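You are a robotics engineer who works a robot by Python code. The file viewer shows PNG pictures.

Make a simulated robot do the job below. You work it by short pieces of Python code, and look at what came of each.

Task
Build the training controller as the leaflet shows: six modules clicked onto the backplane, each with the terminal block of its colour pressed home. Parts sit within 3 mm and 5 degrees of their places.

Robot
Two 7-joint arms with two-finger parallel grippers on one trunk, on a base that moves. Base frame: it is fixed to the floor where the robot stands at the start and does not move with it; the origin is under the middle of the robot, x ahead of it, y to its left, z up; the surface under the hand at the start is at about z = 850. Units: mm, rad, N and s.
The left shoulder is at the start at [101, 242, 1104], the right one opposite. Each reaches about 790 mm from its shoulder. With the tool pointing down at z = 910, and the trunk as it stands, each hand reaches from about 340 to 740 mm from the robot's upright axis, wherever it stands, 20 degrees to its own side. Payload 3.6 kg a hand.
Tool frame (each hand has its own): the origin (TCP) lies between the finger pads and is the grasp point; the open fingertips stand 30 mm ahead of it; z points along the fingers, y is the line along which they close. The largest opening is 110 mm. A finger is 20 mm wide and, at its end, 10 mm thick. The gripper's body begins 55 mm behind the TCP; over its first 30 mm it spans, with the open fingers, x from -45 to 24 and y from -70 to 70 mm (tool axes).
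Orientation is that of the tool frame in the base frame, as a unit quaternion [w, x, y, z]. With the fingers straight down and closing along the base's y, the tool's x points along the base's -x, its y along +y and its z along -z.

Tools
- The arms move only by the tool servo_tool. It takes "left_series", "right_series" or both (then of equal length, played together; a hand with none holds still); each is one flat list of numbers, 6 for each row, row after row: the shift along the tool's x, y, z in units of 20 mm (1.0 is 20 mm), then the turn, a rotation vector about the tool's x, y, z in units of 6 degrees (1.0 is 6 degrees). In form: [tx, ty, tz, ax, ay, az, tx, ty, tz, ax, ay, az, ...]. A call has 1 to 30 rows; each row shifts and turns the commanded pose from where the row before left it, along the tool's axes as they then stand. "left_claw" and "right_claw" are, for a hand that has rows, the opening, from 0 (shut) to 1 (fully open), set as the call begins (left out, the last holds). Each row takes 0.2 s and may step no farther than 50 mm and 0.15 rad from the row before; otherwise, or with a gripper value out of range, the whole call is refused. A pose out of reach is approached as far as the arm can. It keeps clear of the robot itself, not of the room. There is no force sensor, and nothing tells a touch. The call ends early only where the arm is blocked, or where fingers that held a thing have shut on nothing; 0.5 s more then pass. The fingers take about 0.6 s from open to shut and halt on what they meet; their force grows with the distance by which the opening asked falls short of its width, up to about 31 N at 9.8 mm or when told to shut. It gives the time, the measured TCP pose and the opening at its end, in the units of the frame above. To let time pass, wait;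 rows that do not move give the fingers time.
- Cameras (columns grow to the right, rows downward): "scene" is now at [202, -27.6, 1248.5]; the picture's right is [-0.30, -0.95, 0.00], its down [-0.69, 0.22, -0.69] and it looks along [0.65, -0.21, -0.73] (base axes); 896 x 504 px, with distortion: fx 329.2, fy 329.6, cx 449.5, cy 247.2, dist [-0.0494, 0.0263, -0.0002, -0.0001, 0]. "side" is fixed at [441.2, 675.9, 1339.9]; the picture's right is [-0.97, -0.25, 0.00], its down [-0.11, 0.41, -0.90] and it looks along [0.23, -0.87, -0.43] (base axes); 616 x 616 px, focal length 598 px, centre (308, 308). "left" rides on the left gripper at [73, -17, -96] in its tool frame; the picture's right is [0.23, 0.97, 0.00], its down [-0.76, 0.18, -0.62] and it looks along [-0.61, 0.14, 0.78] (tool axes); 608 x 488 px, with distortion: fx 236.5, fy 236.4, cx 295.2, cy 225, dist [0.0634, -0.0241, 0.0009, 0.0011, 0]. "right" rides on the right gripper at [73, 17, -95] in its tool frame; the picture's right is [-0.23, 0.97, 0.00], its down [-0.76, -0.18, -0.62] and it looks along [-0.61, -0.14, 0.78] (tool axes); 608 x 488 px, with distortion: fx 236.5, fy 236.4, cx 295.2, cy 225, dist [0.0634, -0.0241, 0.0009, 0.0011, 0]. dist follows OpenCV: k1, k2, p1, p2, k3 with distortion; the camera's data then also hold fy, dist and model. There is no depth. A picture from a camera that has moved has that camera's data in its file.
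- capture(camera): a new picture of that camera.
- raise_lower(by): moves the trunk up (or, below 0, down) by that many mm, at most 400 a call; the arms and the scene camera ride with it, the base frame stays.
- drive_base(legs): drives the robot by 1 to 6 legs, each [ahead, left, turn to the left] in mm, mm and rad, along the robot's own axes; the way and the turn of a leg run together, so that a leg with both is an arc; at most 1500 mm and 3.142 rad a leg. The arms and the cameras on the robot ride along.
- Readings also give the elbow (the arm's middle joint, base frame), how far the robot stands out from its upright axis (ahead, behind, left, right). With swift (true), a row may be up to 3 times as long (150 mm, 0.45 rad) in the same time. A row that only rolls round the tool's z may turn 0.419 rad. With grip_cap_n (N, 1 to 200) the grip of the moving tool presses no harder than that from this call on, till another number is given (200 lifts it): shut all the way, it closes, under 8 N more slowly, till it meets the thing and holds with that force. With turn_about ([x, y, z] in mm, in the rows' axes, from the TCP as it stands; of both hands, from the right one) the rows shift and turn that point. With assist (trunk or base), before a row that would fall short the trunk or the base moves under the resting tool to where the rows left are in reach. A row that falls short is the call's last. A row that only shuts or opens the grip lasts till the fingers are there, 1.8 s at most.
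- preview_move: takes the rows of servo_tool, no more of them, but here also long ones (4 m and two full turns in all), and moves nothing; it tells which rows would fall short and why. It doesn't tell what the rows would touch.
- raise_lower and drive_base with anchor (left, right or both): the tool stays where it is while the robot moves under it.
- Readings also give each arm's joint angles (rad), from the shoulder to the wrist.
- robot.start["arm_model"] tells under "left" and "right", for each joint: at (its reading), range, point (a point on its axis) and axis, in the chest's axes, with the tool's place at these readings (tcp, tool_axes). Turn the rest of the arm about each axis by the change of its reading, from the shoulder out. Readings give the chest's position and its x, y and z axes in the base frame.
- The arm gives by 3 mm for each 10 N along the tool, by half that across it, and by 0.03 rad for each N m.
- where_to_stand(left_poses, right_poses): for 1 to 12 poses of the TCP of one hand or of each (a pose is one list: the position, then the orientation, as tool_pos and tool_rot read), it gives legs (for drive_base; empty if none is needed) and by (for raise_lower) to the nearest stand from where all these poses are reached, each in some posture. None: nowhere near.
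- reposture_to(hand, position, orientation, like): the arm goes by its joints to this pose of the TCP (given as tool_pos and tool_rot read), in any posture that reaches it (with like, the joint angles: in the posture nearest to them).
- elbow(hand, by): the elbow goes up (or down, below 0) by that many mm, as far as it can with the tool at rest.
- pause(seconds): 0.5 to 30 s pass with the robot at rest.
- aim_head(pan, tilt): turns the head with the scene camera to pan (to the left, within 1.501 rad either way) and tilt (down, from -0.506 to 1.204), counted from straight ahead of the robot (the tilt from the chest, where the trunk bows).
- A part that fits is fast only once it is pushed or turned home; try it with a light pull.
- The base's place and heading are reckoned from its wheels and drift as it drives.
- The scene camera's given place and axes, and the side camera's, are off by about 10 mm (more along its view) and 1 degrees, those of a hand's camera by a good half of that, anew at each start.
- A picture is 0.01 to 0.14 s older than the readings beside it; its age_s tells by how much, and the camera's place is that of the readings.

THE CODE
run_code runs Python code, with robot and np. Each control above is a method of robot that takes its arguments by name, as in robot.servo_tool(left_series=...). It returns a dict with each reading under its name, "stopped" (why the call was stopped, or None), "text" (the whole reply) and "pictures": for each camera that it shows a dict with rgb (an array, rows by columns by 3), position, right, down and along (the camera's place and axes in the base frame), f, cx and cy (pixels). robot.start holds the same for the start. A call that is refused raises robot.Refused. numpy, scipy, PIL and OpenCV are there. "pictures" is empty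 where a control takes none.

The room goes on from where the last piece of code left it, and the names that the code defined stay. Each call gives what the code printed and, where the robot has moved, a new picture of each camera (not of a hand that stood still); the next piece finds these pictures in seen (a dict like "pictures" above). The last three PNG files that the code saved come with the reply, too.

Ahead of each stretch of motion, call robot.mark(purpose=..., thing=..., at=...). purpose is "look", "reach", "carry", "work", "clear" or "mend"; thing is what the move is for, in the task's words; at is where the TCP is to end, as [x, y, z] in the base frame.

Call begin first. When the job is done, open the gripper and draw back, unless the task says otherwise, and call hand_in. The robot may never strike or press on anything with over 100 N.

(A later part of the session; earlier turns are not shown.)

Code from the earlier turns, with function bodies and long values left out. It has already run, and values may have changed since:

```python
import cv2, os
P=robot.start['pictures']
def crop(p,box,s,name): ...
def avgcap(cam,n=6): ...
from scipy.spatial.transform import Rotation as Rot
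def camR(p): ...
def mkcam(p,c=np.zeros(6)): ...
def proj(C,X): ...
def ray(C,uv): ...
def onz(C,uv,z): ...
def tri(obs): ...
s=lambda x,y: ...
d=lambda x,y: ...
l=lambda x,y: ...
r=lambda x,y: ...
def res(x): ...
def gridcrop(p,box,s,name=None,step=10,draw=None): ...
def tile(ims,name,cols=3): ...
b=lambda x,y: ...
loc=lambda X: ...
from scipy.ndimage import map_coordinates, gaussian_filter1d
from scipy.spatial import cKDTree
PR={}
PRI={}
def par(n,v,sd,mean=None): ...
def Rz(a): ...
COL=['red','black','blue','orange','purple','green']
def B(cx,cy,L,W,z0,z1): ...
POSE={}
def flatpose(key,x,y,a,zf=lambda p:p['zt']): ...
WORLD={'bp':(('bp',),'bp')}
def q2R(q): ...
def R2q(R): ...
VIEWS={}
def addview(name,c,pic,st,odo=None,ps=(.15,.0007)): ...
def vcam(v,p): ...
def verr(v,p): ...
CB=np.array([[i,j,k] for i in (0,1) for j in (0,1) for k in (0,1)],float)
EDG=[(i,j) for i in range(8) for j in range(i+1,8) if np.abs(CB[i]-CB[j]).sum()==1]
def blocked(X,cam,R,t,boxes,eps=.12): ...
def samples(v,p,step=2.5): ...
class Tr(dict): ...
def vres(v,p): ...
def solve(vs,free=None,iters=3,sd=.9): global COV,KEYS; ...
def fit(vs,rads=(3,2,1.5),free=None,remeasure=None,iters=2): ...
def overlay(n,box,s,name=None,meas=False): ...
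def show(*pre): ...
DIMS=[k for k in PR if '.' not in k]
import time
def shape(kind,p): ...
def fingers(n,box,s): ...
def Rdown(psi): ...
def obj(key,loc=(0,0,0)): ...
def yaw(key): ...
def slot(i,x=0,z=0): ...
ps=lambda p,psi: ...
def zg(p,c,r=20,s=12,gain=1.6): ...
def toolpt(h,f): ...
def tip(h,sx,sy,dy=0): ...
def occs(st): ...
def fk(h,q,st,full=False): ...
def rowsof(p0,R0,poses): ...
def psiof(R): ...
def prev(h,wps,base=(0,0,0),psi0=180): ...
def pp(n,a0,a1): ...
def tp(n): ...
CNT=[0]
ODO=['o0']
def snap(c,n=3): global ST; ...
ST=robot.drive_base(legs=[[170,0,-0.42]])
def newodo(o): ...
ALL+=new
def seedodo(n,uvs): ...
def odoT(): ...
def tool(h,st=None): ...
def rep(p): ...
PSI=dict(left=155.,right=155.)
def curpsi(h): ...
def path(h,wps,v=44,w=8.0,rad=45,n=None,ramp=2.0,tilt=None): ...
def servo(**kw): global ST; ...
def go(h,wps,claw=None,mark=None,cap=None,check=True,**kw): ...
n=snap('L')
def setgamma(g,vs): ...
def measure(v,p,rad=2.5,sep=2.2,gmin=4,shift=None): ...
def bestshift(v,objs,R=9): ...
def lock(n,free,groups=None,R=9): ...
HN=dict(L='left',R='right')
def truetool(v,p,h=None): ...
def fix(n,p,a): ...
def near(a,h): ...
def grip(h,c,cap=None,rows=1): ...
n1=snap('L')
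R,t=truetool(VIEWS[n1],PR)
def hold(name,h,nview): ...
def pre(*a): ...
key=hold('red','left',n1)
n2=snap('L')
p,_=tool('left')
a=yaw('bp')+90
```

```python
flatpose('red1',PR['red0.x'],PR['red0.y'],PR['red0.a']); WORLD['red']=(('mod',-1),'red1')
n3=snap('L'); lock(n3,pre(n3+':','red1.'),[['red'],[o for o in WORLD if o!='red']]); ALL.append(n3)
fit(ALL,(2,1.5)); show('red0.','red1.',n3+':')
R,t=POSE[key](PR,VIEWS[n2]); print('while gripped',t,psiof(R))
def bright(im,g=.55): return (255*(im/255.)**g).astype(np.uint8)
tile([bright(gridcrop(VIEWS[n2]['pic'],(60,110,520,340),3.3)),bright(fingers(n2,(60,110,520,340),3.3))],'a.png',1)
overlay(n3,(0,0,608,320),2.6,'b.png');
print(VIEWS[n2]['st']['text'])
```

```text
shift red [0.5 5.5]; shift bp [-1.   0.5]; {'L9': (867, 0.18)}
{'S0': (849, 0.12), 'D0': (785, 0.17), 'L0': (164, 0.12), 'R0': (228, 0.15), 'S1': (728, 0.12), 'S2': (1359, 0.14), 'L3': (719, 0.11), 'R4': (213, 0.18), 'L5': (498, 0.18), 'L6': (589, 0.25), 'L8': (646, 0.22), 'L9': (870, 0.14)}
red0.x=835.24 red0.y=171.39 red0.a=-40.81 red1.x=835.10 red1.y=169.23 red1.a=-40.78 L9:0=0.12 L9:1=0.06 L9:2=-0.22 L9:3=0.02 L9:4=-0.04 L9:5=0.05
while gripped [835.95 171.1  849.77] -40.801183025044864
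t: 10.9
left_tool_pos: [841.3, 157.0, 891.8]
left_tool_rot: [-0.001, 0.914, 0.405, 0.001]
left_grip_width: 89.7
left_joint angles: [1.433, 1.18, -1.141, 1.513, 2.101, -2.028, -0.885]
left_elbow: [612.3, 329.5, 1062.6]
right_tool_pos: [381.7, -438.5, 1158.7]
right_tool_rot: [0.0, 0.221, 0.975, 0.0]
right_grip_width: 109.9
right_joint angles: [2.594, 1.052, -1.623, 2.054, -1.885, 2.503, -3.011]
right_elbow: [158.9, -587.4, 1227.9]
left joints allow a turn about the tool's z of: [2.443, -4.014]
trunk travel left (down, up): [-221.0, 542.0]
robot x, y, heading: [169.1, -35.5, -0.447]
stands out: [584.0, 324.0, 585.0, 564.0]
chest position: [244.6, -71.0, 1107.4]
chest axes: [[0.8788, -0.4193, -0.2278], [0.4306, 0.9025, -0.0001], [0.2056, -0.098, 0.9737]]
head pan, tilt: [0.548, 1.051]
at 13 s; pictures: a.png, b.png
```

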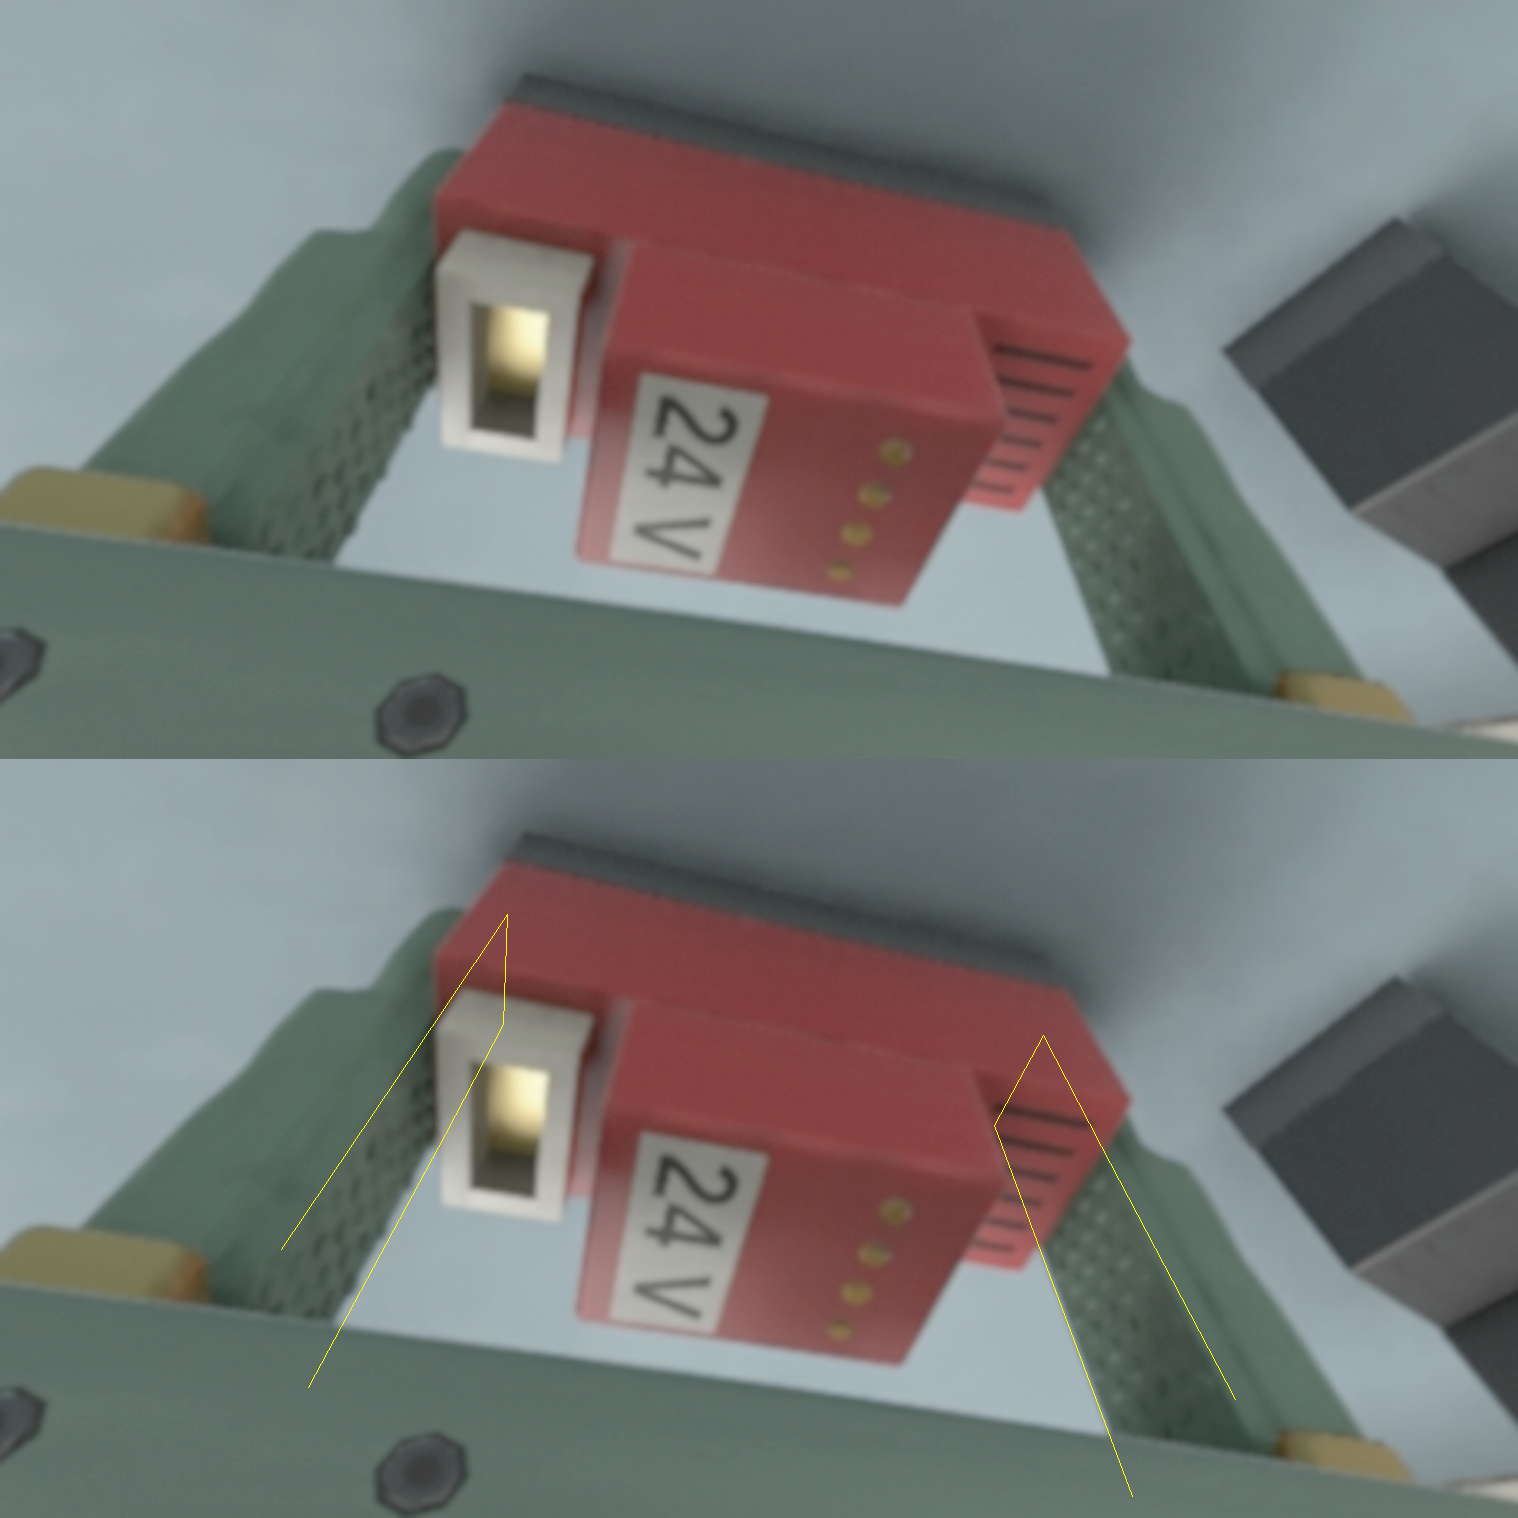

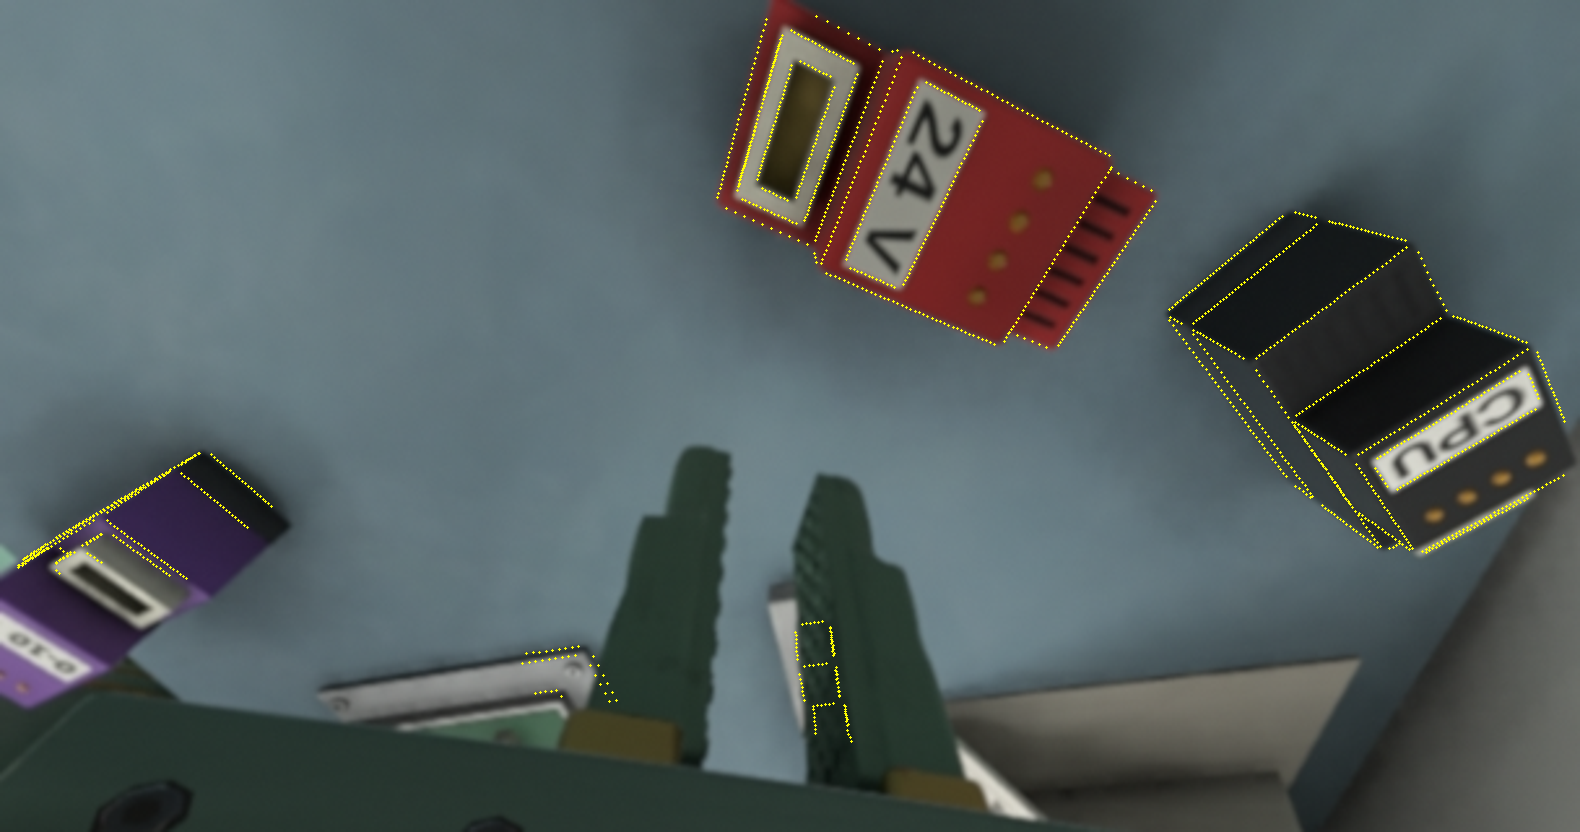

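```python
PSI['left']=55; VIEWS[n3]['mask']=[(215,165,380,320)]
fit(ALL,(1.5,))
a=yaw('red1')+90
go('left',[fix(n3,obj('red1',(0,0,117)),a),fix(n3,obj('red1',(0,0,41)),a)],claw=1,mark=('mend','red module'),v=24,rad=20)
n1=snap('L'); lock(n1,pre(n1+':')); show(n1+':'); ALL.append(n1)
R,t=truetool(VIEWS[n1],PR); print('module in tool',R.T@(obj('red1')-t),ST['t'])
if np.abs(R.T@(obj('red1')-t)-[0,0,41]).max()<3: grip('left',0,rows=2); print(ST['t'])
```

```text
{'S0': (851, 0.12), 'D0': (788, 0.17), 'L0': (164, 0.12), 'R0': (228, 0.15), 'S1': (766, 0.12), 'S2': (1409, 0.13), 'L3': (719, 0.12), 'R4': (214, 0.18), 'L5': (498, 0.18), 'L6': (589, 0.25), 'L8': (647, 0.22), 'L9': (851, 0.14)}
left 7 rows; at [834.65 168.48 889.8 ] err [-0.19 -0.69 -1.42] rot err [ 0.05 -0.1   0.05] grip 110.0 q [1.408, 1.178, -1.115, 1.518, 2.096, -2.03, -0.88] chest z 1107.4
shift bp [ 2.5 -1. ]; {'L10': (584, 0.32)}
L10:0=-0.60 L10:1=-0.03 L10:2=-0.24 L10:3=-0.02 L10:4=0.05 L10:5=-0.16
module in tool [ 1.53  0.53 39.66] 14.4
grip 89.5 moved [-0.21 -0.08 -0.5 ] [0. 0. 0.]
15.2
at 15 s; pictures: scene, left, side
```

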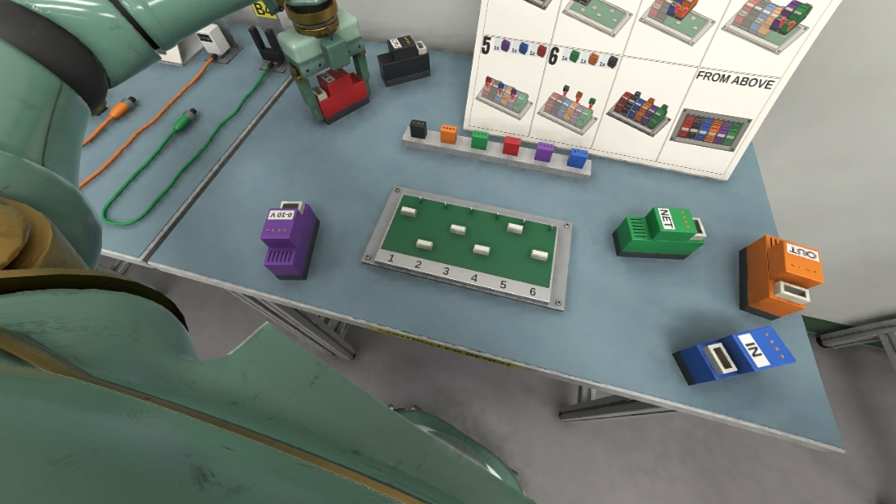

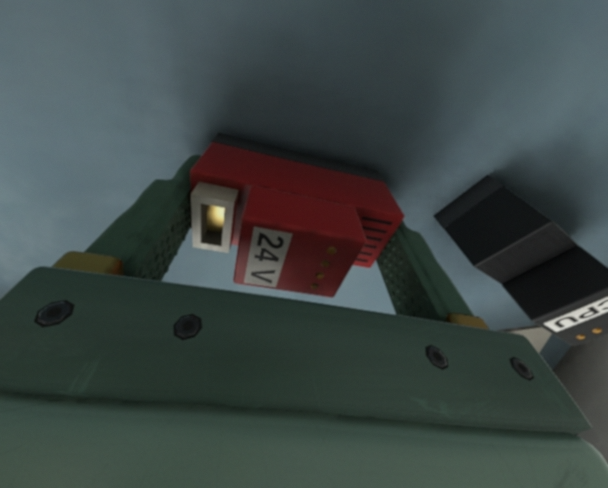

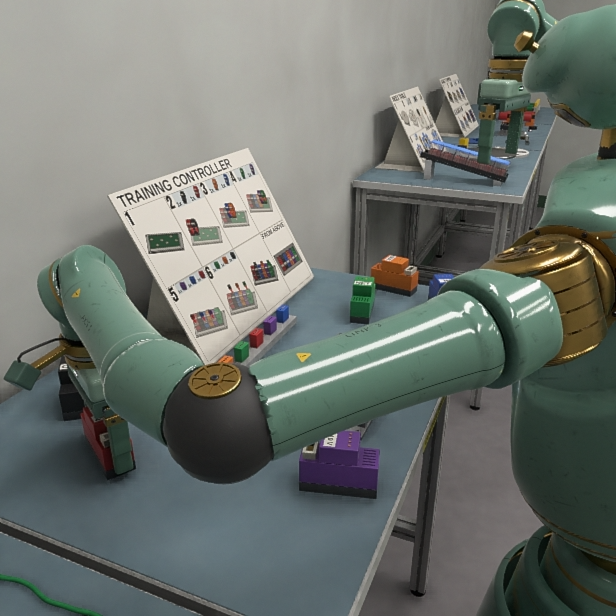

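```python
key=hold('red','left',n1)
n2=snap('L'); lock(n2,pre(n2+':',key+'.'),[['red'],[o for o in WORLD if o!='red']]); ALL.append(n2); show(key+'.')
p,_=tool('left')
go('left',[(p+[0,0,15],PSI['left'])],claw=0,mark=('carry','red module'),n=3)
n4=snap('L'); print(bestshift(VIEWS[n4],['red']),ST['t'])
```

```text
shift red [-1.5 -2. ]; shift bp [ 3.5 -1. ]; {'L12': (663, 0.23)}
redH11.0=2.45 redH11.1=-0.75 redH11.2=39.96 redH11.3=-0.03 redH11.4=0.40 redH11.5=-0.21
left 3 rows; at [833.86 168.07 905.4 ] err [-0.59 -0.31  0.1 ] rot err [ 0.05 -0.1   0.05] grip 89.5 q [1.447, 1.182, -1.117, 1.525, 2.142, -2.087, -0.843] chest z 1108.6
[1.5 0.5] 16.1
at 16 s; pictures: scene, left, side
```

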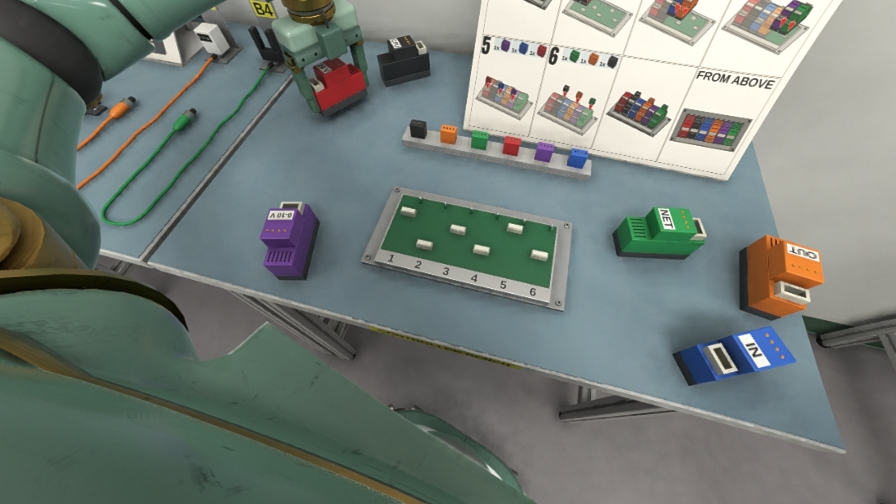

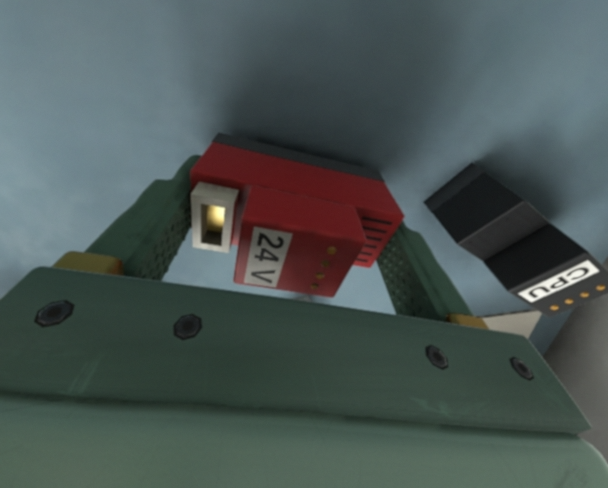

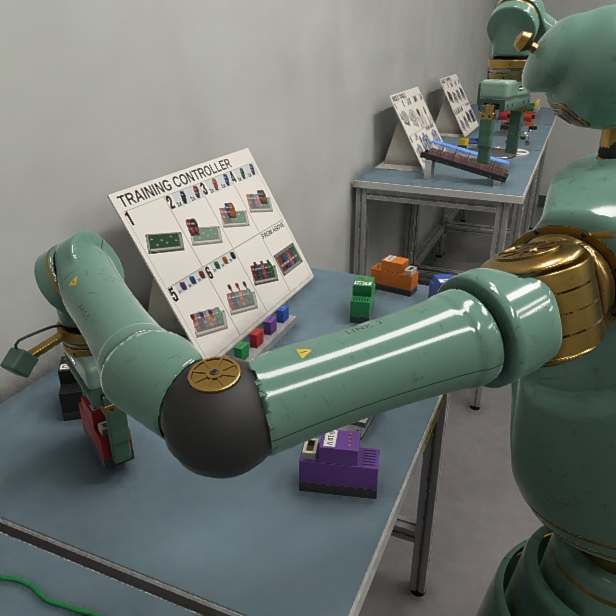

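```python
p,_=tool('left'); a=yaw('bp')+90; off=Rdown(a)@[PR[key+'.0'],PR[key+'.1'],PR[key+'.2']]
go('left',[(p+[0,0,52],PSI['left']),(slot(0,0,55)-off,a),(slot(0,0,19)-off,a)],claw=0,mark=('carry','red module'),v=36)
n5=snap('L')
r_=robot.capture(camera='left'); print(list(r_),r_['text'])
for m,v in VIEWS.items():
    if v['c'] in 'LR':
        h=HN[v['c']]; R=q2R(v['st'][h+'_tool_rot']); print(m,R.T@(v['pic']['position']-v['st'][h+'_tool_pos']),np.degrees(Rot.from_matrix(R.T@v['R0']).as_rotvec()))
for h in HN.values():
    R=q2R(robot.start[h+'_tool_rot']); print(h,R.T@(P[h]['position']-robot.start[h+'_tool_pos']),np.degrees(Rot.from_matrix(R.T@camR(P[h])).as_rotvec()))
```

```text
left 12 rows; at [592.32  12.05 925.6 ] err [0.23 2.53 1.48] rot err [-0.25 -0.06 -0.22] grip 89.5 q [1.703, 1.038, -1.408, 2.428, 2.278, -2.039, 0.78] chest z 1108.6
['stopped', 'text', 'taken', 'pictures'] taken
L0 [ 73.1 -16.8 -95.3] [-32.52 -25.76  73.81]
R0 [ 72.04  17.66 -95.1 ] [-27.34 -34.46  98.65]
L3 [ 72.81 -17.05 -95.7 ] [-32.6  -25.69  73.73]
R4 [ 71.9   18.68 -95.13] [-27.29 -34.48  98.72]
L5 [ 71.97 -16.82 -95.58] [-32.43 -25.69  73.87]
L6 [ 72.37 -17.71 -95.18] [-32.69 -25.7   73.71]
L8 [ 72.18 -17.54 -95.29] [-32.52 -25.67  73.72]
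L9 [ 72.07 -17.6  -96.19] [-32.44 -26.03  73.68]
L10 [ 72.78 -17.64 -95.92] [-32.42 -25.6   73.78]
L12 [ 72.77 -17.5  -95.92] [-32.37 -25.66  73.73]
L13 [ 73.09 -16.85 -96.42] [-32.42 -25.77  73.83]
L14 [ 71.95 -18.   -97.06] [-32.49 -25.84  73.85]
left [ 73.1 -16.8 -95.3] [-32.52 -25.76  73.81]
right [ 72.04  17.66 -95.1 ] [-27.34 -34.46  98.65]
at 19 s; pictures: scene, left, side
```

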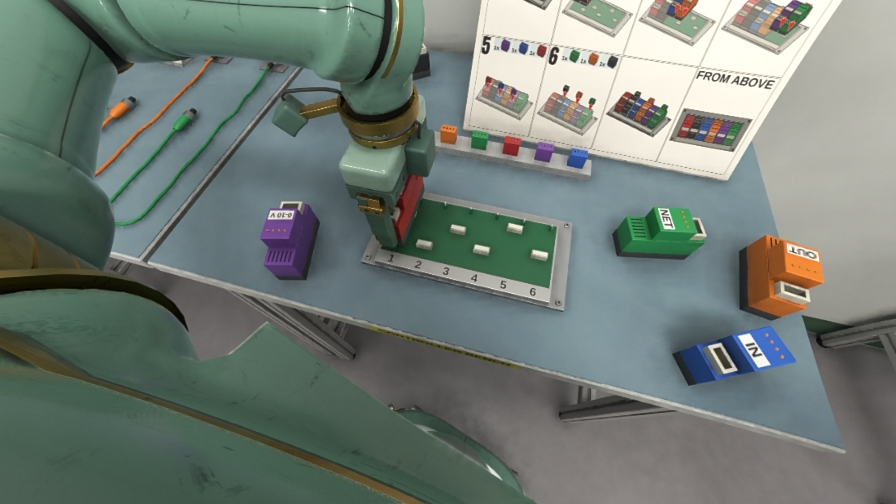

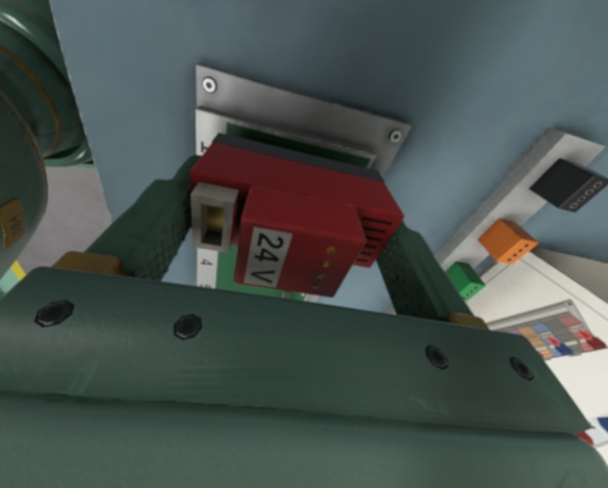

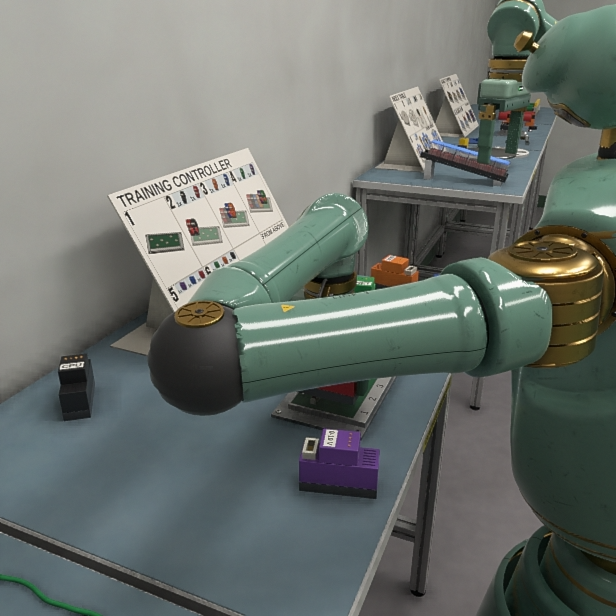

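```python
def orth(M): U,_,Vt=np.linalg.svd(M); return U@Vt
ML=Rot.from_rotvec(np.radians([-32.5,-25.72,73.78])).as_matrix(); MR=np.diag([1,-1,1])@ML@np.diag([-1,1,1]); print(np.degrees(Rot.from_matrix(MR).as_rotvec()))
MOUNT=dict(L=(ML,np.array([72.6,-17.3,-95.6])),R=(MR,np.array([72.6,17.3,-95.4])))
def truetool(v,p,h=None):
    h=h or HN[v['c']]; E,et=verr(v,p); st=v['st']
    if HN.get(v['c'])==h:
        M,m=MOUNT[v['c']]; R=E@v['R0']@M.T; return R,E@np.array(v['pic']['position'])+et-R@m
    if 'twin' in v and HN[VIEWS[v['twin']]['c']]==h: return truetool(VIEWS[v['twin']],p,h)
    return E@q2R(st[h+'_tool_rot']),E@np.array(st[h+'_tool_pos'])+et
def toolpt(h,f):
    def fn(p,v):
        R,t=truetool(v,p,h); return R@np.array(f(p,v['st'][h+'_grip_width']/2))+t
    return fn
VIEWS['L0']['pts']=[(tip('left',1,-1),(190.2,153.8),.6),(tip('left',-1,-1),(191.3,187.0),.7),(tip('left',1,1),(392.2,199.3),.6),(tip('left',-1,1),(377,224.5),.6)]
VIEWS['R0']['pts']=[(tip('right',1,-1),(210.5,182.8),.6),(tip('right',-1,-1),(223.5,208.5),.7),(tip('right',1,1),(412,141),.6),(tip('right',-1,1),(409.2,174.8),.7)]
def samples(v,p,step=2.5):
    C=vcam(v,p); H,W=v['img'].shape[:2]; G={n:(POSE[k](p,v),shape(kind,p)) for n,(kind,k) in v['objs'].items()}
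    on=[];bi=[];F=[];X=[];T=[];ei=[];k=0
    for n,((R,t),bx) in G.items():
        for b,(lo,hi) in enumerate(bx):
            Cw=(lo+CB*(hi-lo))@R.T+t; q=(Cw-C['t'])@C['R']; good=(q[:,2]>15)&(np.hypot(q[:,0],q[:,1])<1.75*q[:,2])
            if not good.any(): continue
            uv=proj(C,Cw)
            for i,j in EDG:
                if hi[2]-lo[2]<.5 and (CB[i,2]==0 or CB[j,2]==0): continue
                if not(good[i] or good[j]): continue
                ln=np.linalg.norm(uv[i]-uv[j]) if good[i] and good[j] else np.linalg.norm(Cw[i]-Cw[j])
                if ln<4.5: continue
                m=int(min(90,max(1,(ln-4)/step))); fr=(2+(np.arange(m)+.5)/m*(ln-4))/ln
                if good[i] and good[j]: fr=fr*q[i,2]/(fr*q[i,2]+(1-fr)*q[j,2])
                f=CB[i]+fr[:,None]*(CB[j]-CB[i]); F.append(f); X.append((lo+f*(hi-lo))@R.T+t); T.append(np.tile(R@(CB[j]-CB[i]),(m,1))); on+=[n]*m; bi+=[b]*m; ei+=[k]*m; k+=1
    on=np.array(on);bi=np.array(bi);ei=np.array(ei);F=np.vstack(F);X=np.vstack(X);T=np.vstack(T)
    q=(X-C['t'])@C['R']; uv=proj(C,X); ok=(uv[:,0]>6)&(uv[:,0]<W-6)&(uv[:,1]>6)&(uv[:,1]<H-6)&(np.hypot(q[:,0],q[:,1])<1.6*q[:,2])
    for (R,t),bx in G.values(): ok&=~blocked(X,C['t'],R,t,bx)
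    for h,(R,t,bx) in zip(['left','right'],v['occ']):
        R,t=truetool(v,p,h); ok&=~blocked(X,C['t'],R,t,bx)
    if v['c'] in 'SD':
        E,et=verr(dict(v,odo=v.get('rodo',v['odo'])),p)
        for h in ['left','right']:
            J=fk(h,v['st'][h+'_joint angles'],v['st'],True)[2]@E.T+et; R,t=truetool(v,p,h); cm=t+R@MOUNT[h[0].upper()][1]
            for a_,b_,rr in [(J[1],J[3],62),(J[3],J[4],60),(J[4],J[5],62),(J[5],J[6],52),(J[6],cm,24)]:
                for c_ in a_+(b_-a_)*np.linspace(0,1,9)[:,None]:
                    dd=X-C['t']; L=np.linalg.norm(dd,axis=1); dd=dd/L[:,None]; s_=np.clip(dd@(c_-C['t']),0,L); ok&=np.linalg.norm(C['t']+dd*s_[:,None]-c_,axis=1)>rr
    for x0,y0,x1,y1 in v.get('mask',[]): ok&=~((uv[:,0]>x0)&(uv[:,0]<x1)&(uv[:,1]>y0)&(uv[:,1]<y1))
    tg=proj(C,X+.1*T)-uv; tg/=np.linalg.norm(tg,axis=1)[:,None]
    return dict(on=on[ok],bi=bi[ok],ei=ei[ok],F=F[ok],X=X[ok],uv=uv[ok],tg=tg[ok])
def snap2(c,twin):
    m=snap(c); VIEWS[m]['twin']=twin; VIEWS[m]['rodo']=ODO[0]; return m
rest=lambda *a:[o for o in WORLD if o not in a]
for m in (n4,n5): lock(m,pre(m+':',key+'.'),[['red'],rest('red')]); ALL.append(m)
s5=snap2('S',n5); lock(s5,pre(s5+':')); ALL.append(s5)
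t0=time.time(); fit(ALL,(2,1.5,1.5,1.5)); print(time.time()-t0); show(*DIMS,'fx','fy','fz'); show('L.',key+'.',n5+':','bp.','o1.')
def rel(name,n):
    R,t=POSE[WORLD[name][1]](PR,VIEWS[n]); Rb,_=POSE['bp'](PR,None); i=COL.index(name)
    e=Rb.T@(t-slot(i)); a=np.degrees(Rot.from_matrix(Rb.T@R).as_rotvec()); print(name,'vs slot',e,a); return e,a
rel('red',n5)
overlay(n5,(170,50,440,310),5,'a.png'); overlay(s5,(340,120,600,320),6,'b.png'); overlay(n5,(420,110,608,310),6,'c.png');
```

```text
[-27.32 -34.53  98.75]
shift red [0.5 0.5]; shift bp [ 2.5 -1. ]; {'L13': (806, 0.2)}
shift red [0. 0.]; shift bp [-0.5  1.5]; {'L14': (852, 0.19)}
shift bp [0.5 0. ]; {'S15': (1276, 0.13)}
{'S0': (931, 0.12), 'D0': (787, 0.19), 'L0': (199, 0.15), 'R0': (239, 0.18), 'S1': (940, 0.14), 'S2': (1460, 0.13), 'L3': (799, 0.13), 'R4': (342, 0.12), 'L5': (509, 0.19), 'L6': (693, 0.26), 'L8': (759, 0.21), 'L9': (884, 0.15), 'L10': (669, 0.29), 'L12': (765, 0.22), 'L13': (825, 0.18), 'L14': (882, 0.16), 'S15': (1278, 0.12)}
6.414637088775635
mL=89.70 mW=34.94 mhb=13.84 mh1=43.73 mLt=43.09 mh2=66.13 sx=33.77 sL=15.05 sW=26.91 sh=9.32 hL=8.59 hW=20.64 lx=-10.70 lL=13.03 lW=29.93 gL=91.72 gW=217.45 bh=14.98 bB=48.69 bF=63.93 bW=222.49 pL=131.00 pW=262.48 ph=5.82 cL=6.00 cW=19.29 ch=9.97 tL=14.22 tW=23.65 th=23.94 rh=13.61 c0=16.17 c1=-27.94 c2=5.06 c3=-16.90 c4=26.13 c5=-5.87 zt=849.57 pitch=36.27 fx=9.56 fy=0.72 fz=29.98
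L.0=0.20 L.1=-2.03 L.2=10.38 L.3=-0.10 L.4=0.47 L.5=-0.58 bp.x=578.78 bp.y=-77.49 bp.a=-8.56 o1.x=-2.94 o1.y=-2.85 o1.a=1.09 redH11.0=2.30 redH11.1=0.01 redH11.2=40.61 redH11.3=-0.06 redH11.4=0.31 redH11.5=-0.11 L14:0=0.02 L14:1=0.17 L14:2=-0.04 L14:3=0.03 L14:4=-0.00 L14:5=0.06
red vs slot [-0.84  1.95 21.9 ] [ 0.2  -0.26  0.31]
at 19 s; pictures: a.png, b.png, c.png
```

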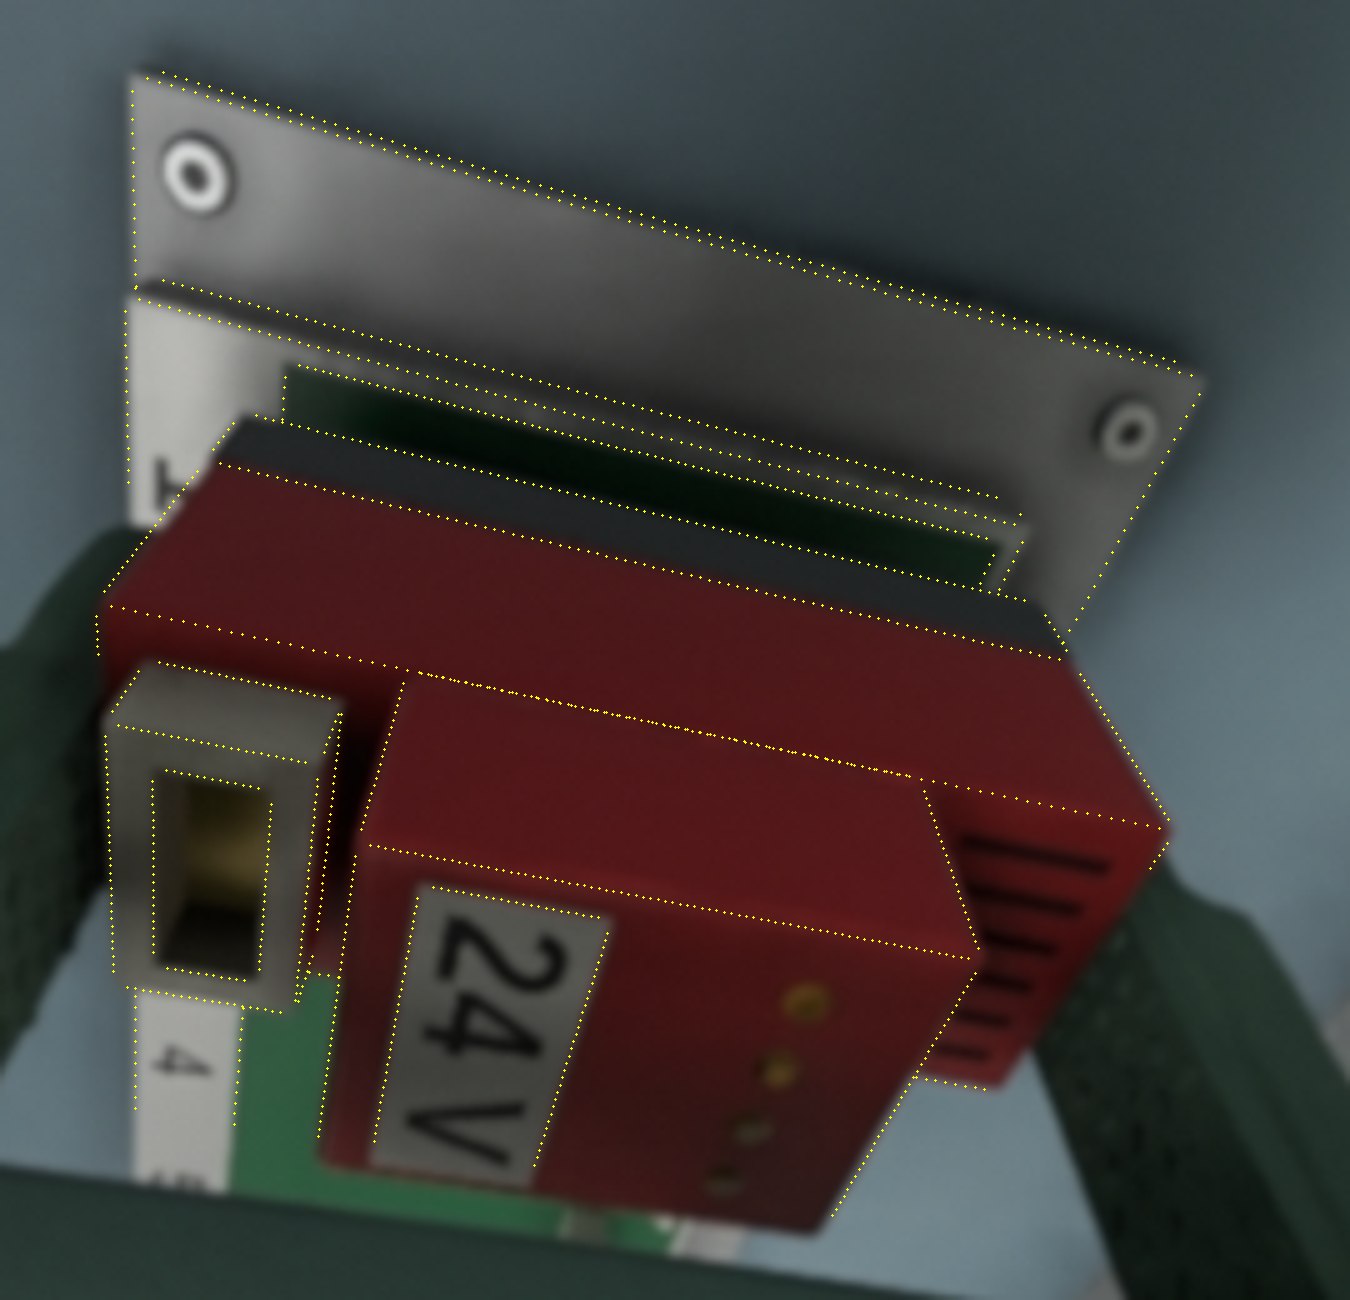

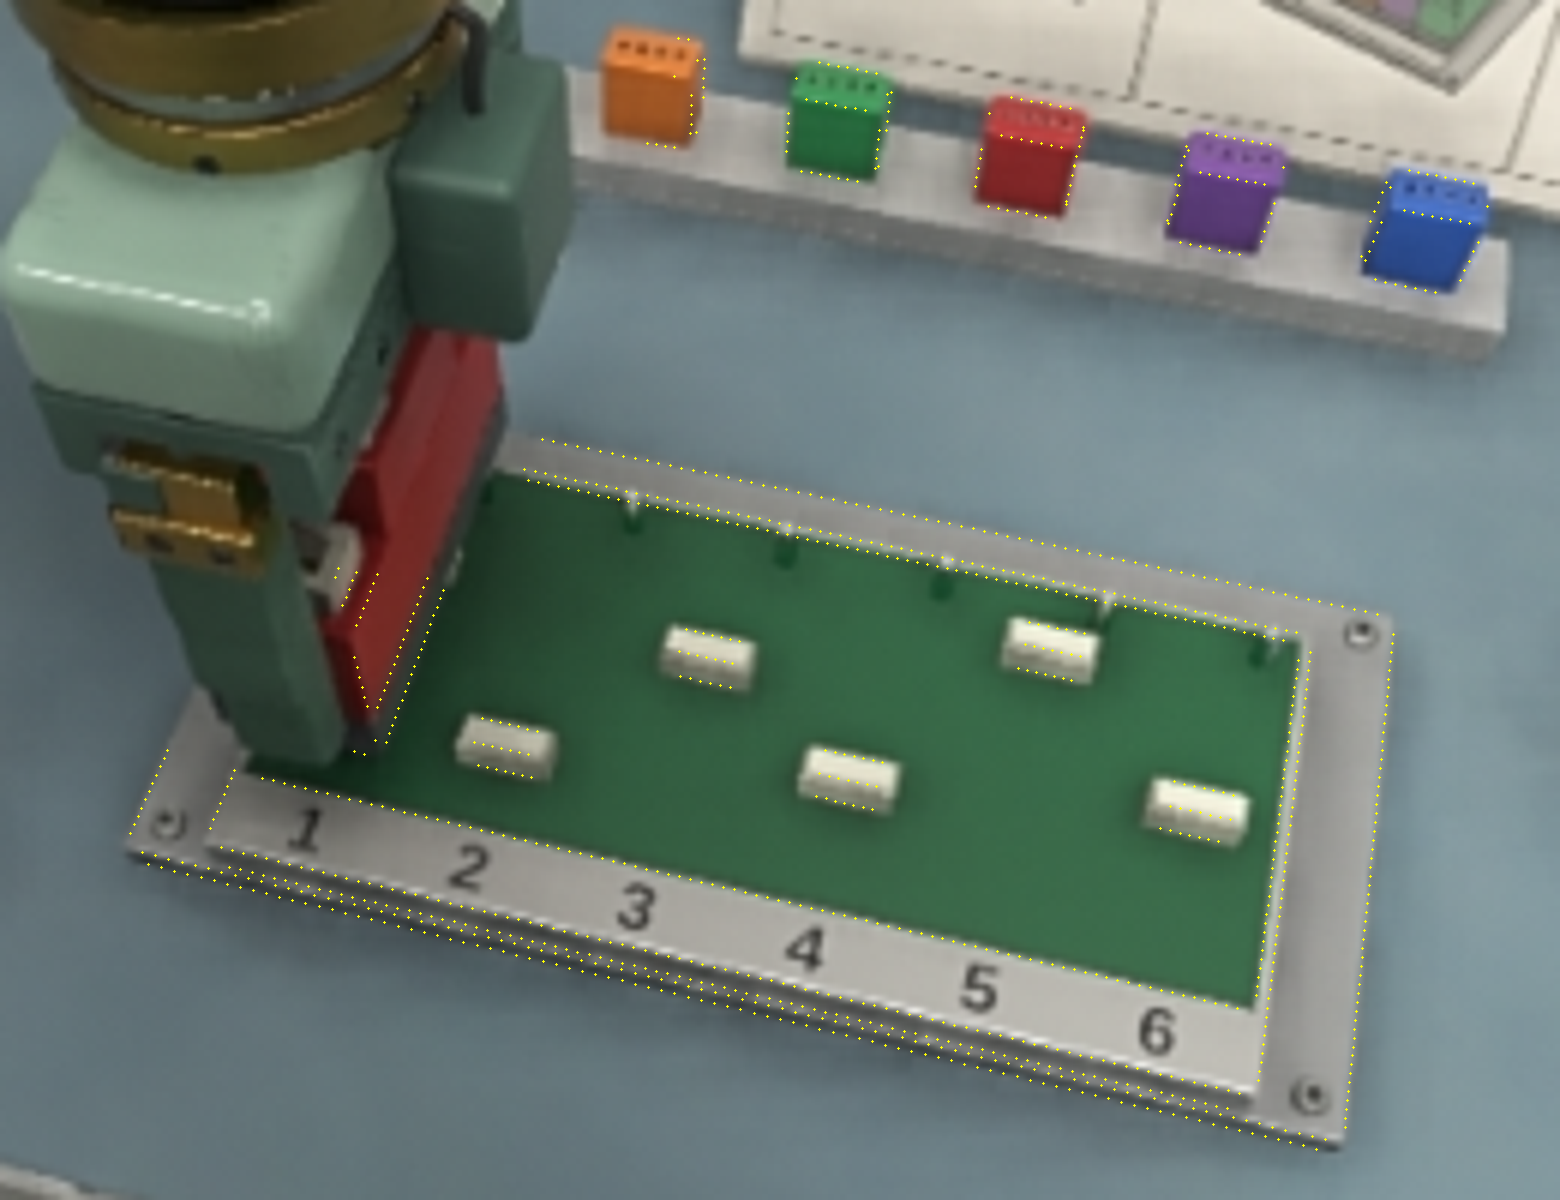

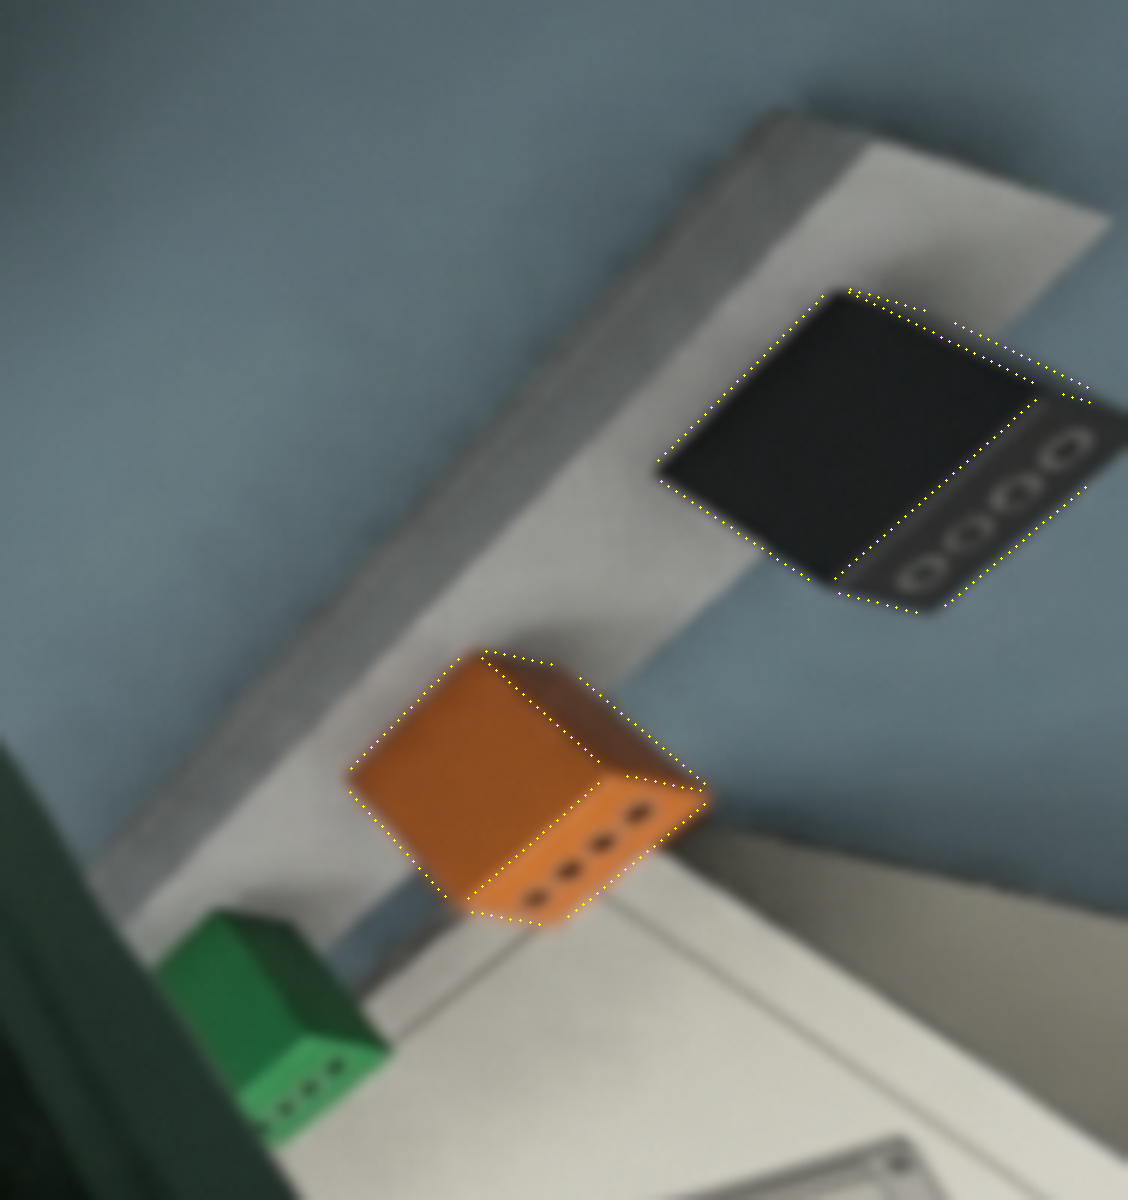

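```python
def steps(h,n,targets,mark=None,claw=None):
    # targets: list of (world shift of the TCP, world rotvec), each counted from the present commanded pose
    R0,t0=truetool(VIEWS[n],PR,h); poses=[(t0+np.array(d_),Rot.from_rotvec(r_).as_matrix()@R0) for d_,r_ in targets]
    p0,Rm0=tool(h)
    if mark: robot.mark(purpose=mark[0],thing=mark[1],at=rep(p0+targets[-1][0]))
    a={h+'_series':rowsof(t0,R0,poses)}
    if claw is not None: a[h+'_claw']=claw
    r=servo(**a); p,R=tool(h); print('asked',np.array(targets[-1][0]),'got',p-p0,'z',round(p[2],2),'turn',np.degrees(Rot.from_matrix(R@Rm0.T).as_rotvec()),'grip',ST[h+'_grip_width'],'t',ST['t'])
    if r['stopped']: raise Exception('stopped')
def need(name,n,goal,Rg=None):
    v=VIEWS[n]; R,t=POSE[WORLD[name][1]](PR,v); Rt,tt=truetool(v,PR); Rg=POSE['bp'](PR,None)[0] if Rg is None else Rg
    dR=Rg@R.T; return (goal+dR@(tt-t))-tt, Rot.from_matrix(dR).as_rotvec()
def look(c,name,newkey=False):
    if newkey: rehold(name)
    m=snap(c); k=WORLD[name][1]; lock(m,pre(m+':',k+'.'),[[name],rest(name)],R=7); return m
def rehold(name):
    kind,k0=WORLD[name]; CNT[0]+=1; key=f'{name}H{CNT[0]}'; f0=POSE[k0]; h,Rn=HELD[name]
    for i in range(6): par(f'{key}.{i}',PR[f'{k0}.{i}'],[2,.4,2,.01,.02,.01][i])
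    def f(p,v):
        R,t=truetool(v,p,h); e=np.array([p[f'{key}.{i}'] for i in range(6)]); return R@cv2.Rodrigues(e[3:])[0]@Rn,t+R@e[:3]
    POSE[key]=f; WORLD[name]=(kind,key); return key
HELD={'red':('left',np.round(truetool(VIEWS[n5],PR)[0].T@POSE[key](PR,VIEWS[n5])[0]))}
_hold=hold
def hold(name,h,nview):
    k=_hold(name,h,nview); HELD[name]=(h,np.round(truetool(VIEWS[nview],PR,h)[0].T@POSE[k](PR,VIEWS[nview])[0])); return k
d_,r_=need('red',n5,slot(0,0,12.5))
steps('left',n5,[(d_*.6,r_*.6),(d_,r_)],mark=('carry','red module'))
n6=look('L','red'); rel('red',n6);
```

```text
asked [ 0.73 -1.94 -9.39] got [ -0.45  -2.41 -11.  ] z 914.6 turn [-0.04  0.57 -0.57] grip 89.5 t 19.8
shift red [0. 0.]; shift bp [-0.5 -2.5]; {'L16': (924, 0.17)}
red vs slot [ 0.38  0.19 10.82] [-0.14  0.23 -0.23]
at 20 s; pictures: scene, left, side
```

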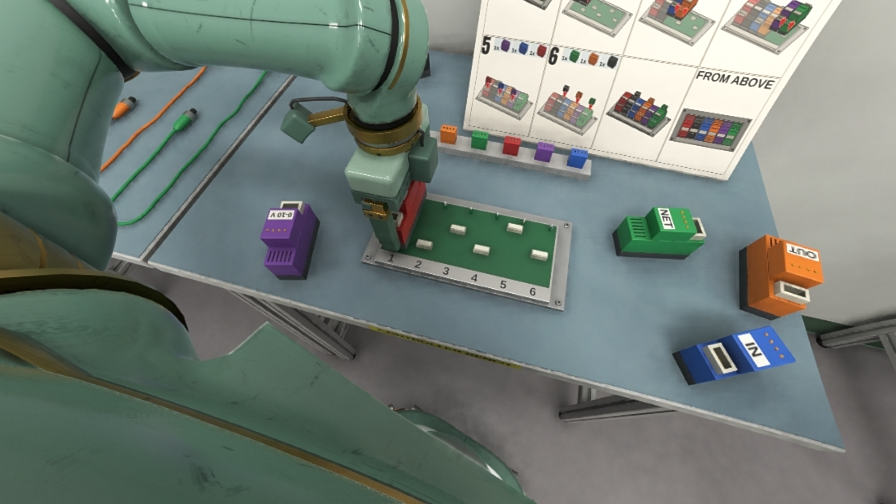

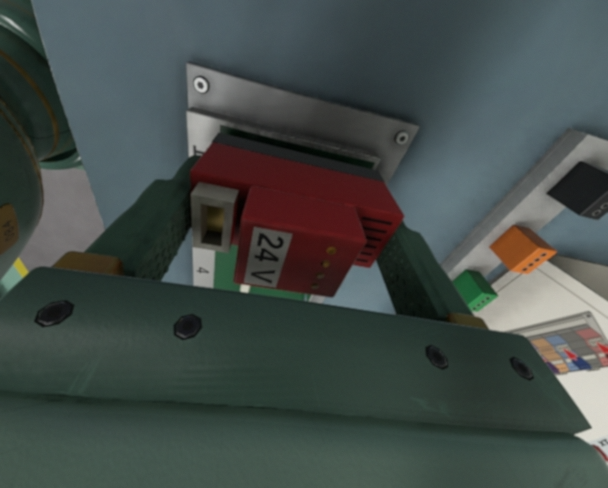

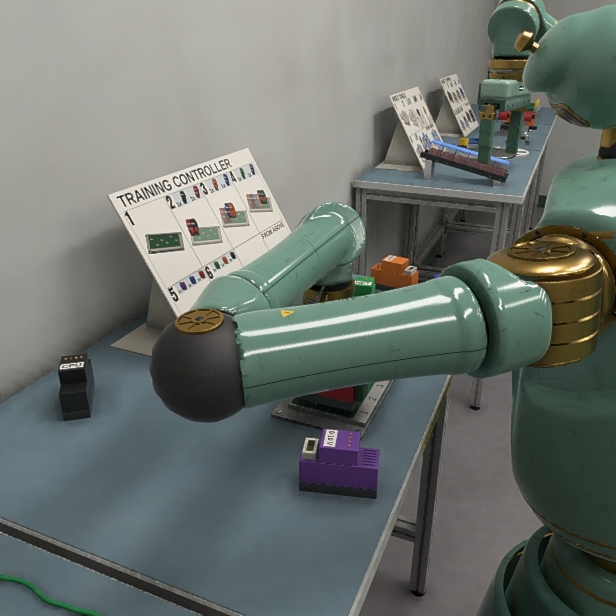

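```python
ALL.append(n6)
d_,r_=need('red',n6,slot(0,0,-1.5)); lat=d_*[.6,.6,0]; dz=d_*[0,0,1]
steps('left',n6,[(lat+dz*f,r_*.6) for f in(.25,.55,.8,1)],mark=('work','red module'))
n7=look('L','red',True); rel('red',n7); show(WORLD['red'][1]+'.')
```

```text
asked [ -0.35  -0.12 -12.32] got [ 0.7  -0.09 -9.  ] z 905.6 turn [ 0.15 -0.17  0.48] grip 89.5 t 20.8
shift red [0. 0.]; shift bp [0.  0.5]; {'L18': (816, 0.24)}
red vs slot [ 0.05 -0.33  1.27] [0.18 0.05 0.28]
redH17.0=2.24 redH17.1=-0.01 redH17.2=40.60 redH17.3=-0.04 redH17.4=0.27 redH17.5=-0.12
at 21 s; pictures: scene, left, side
```

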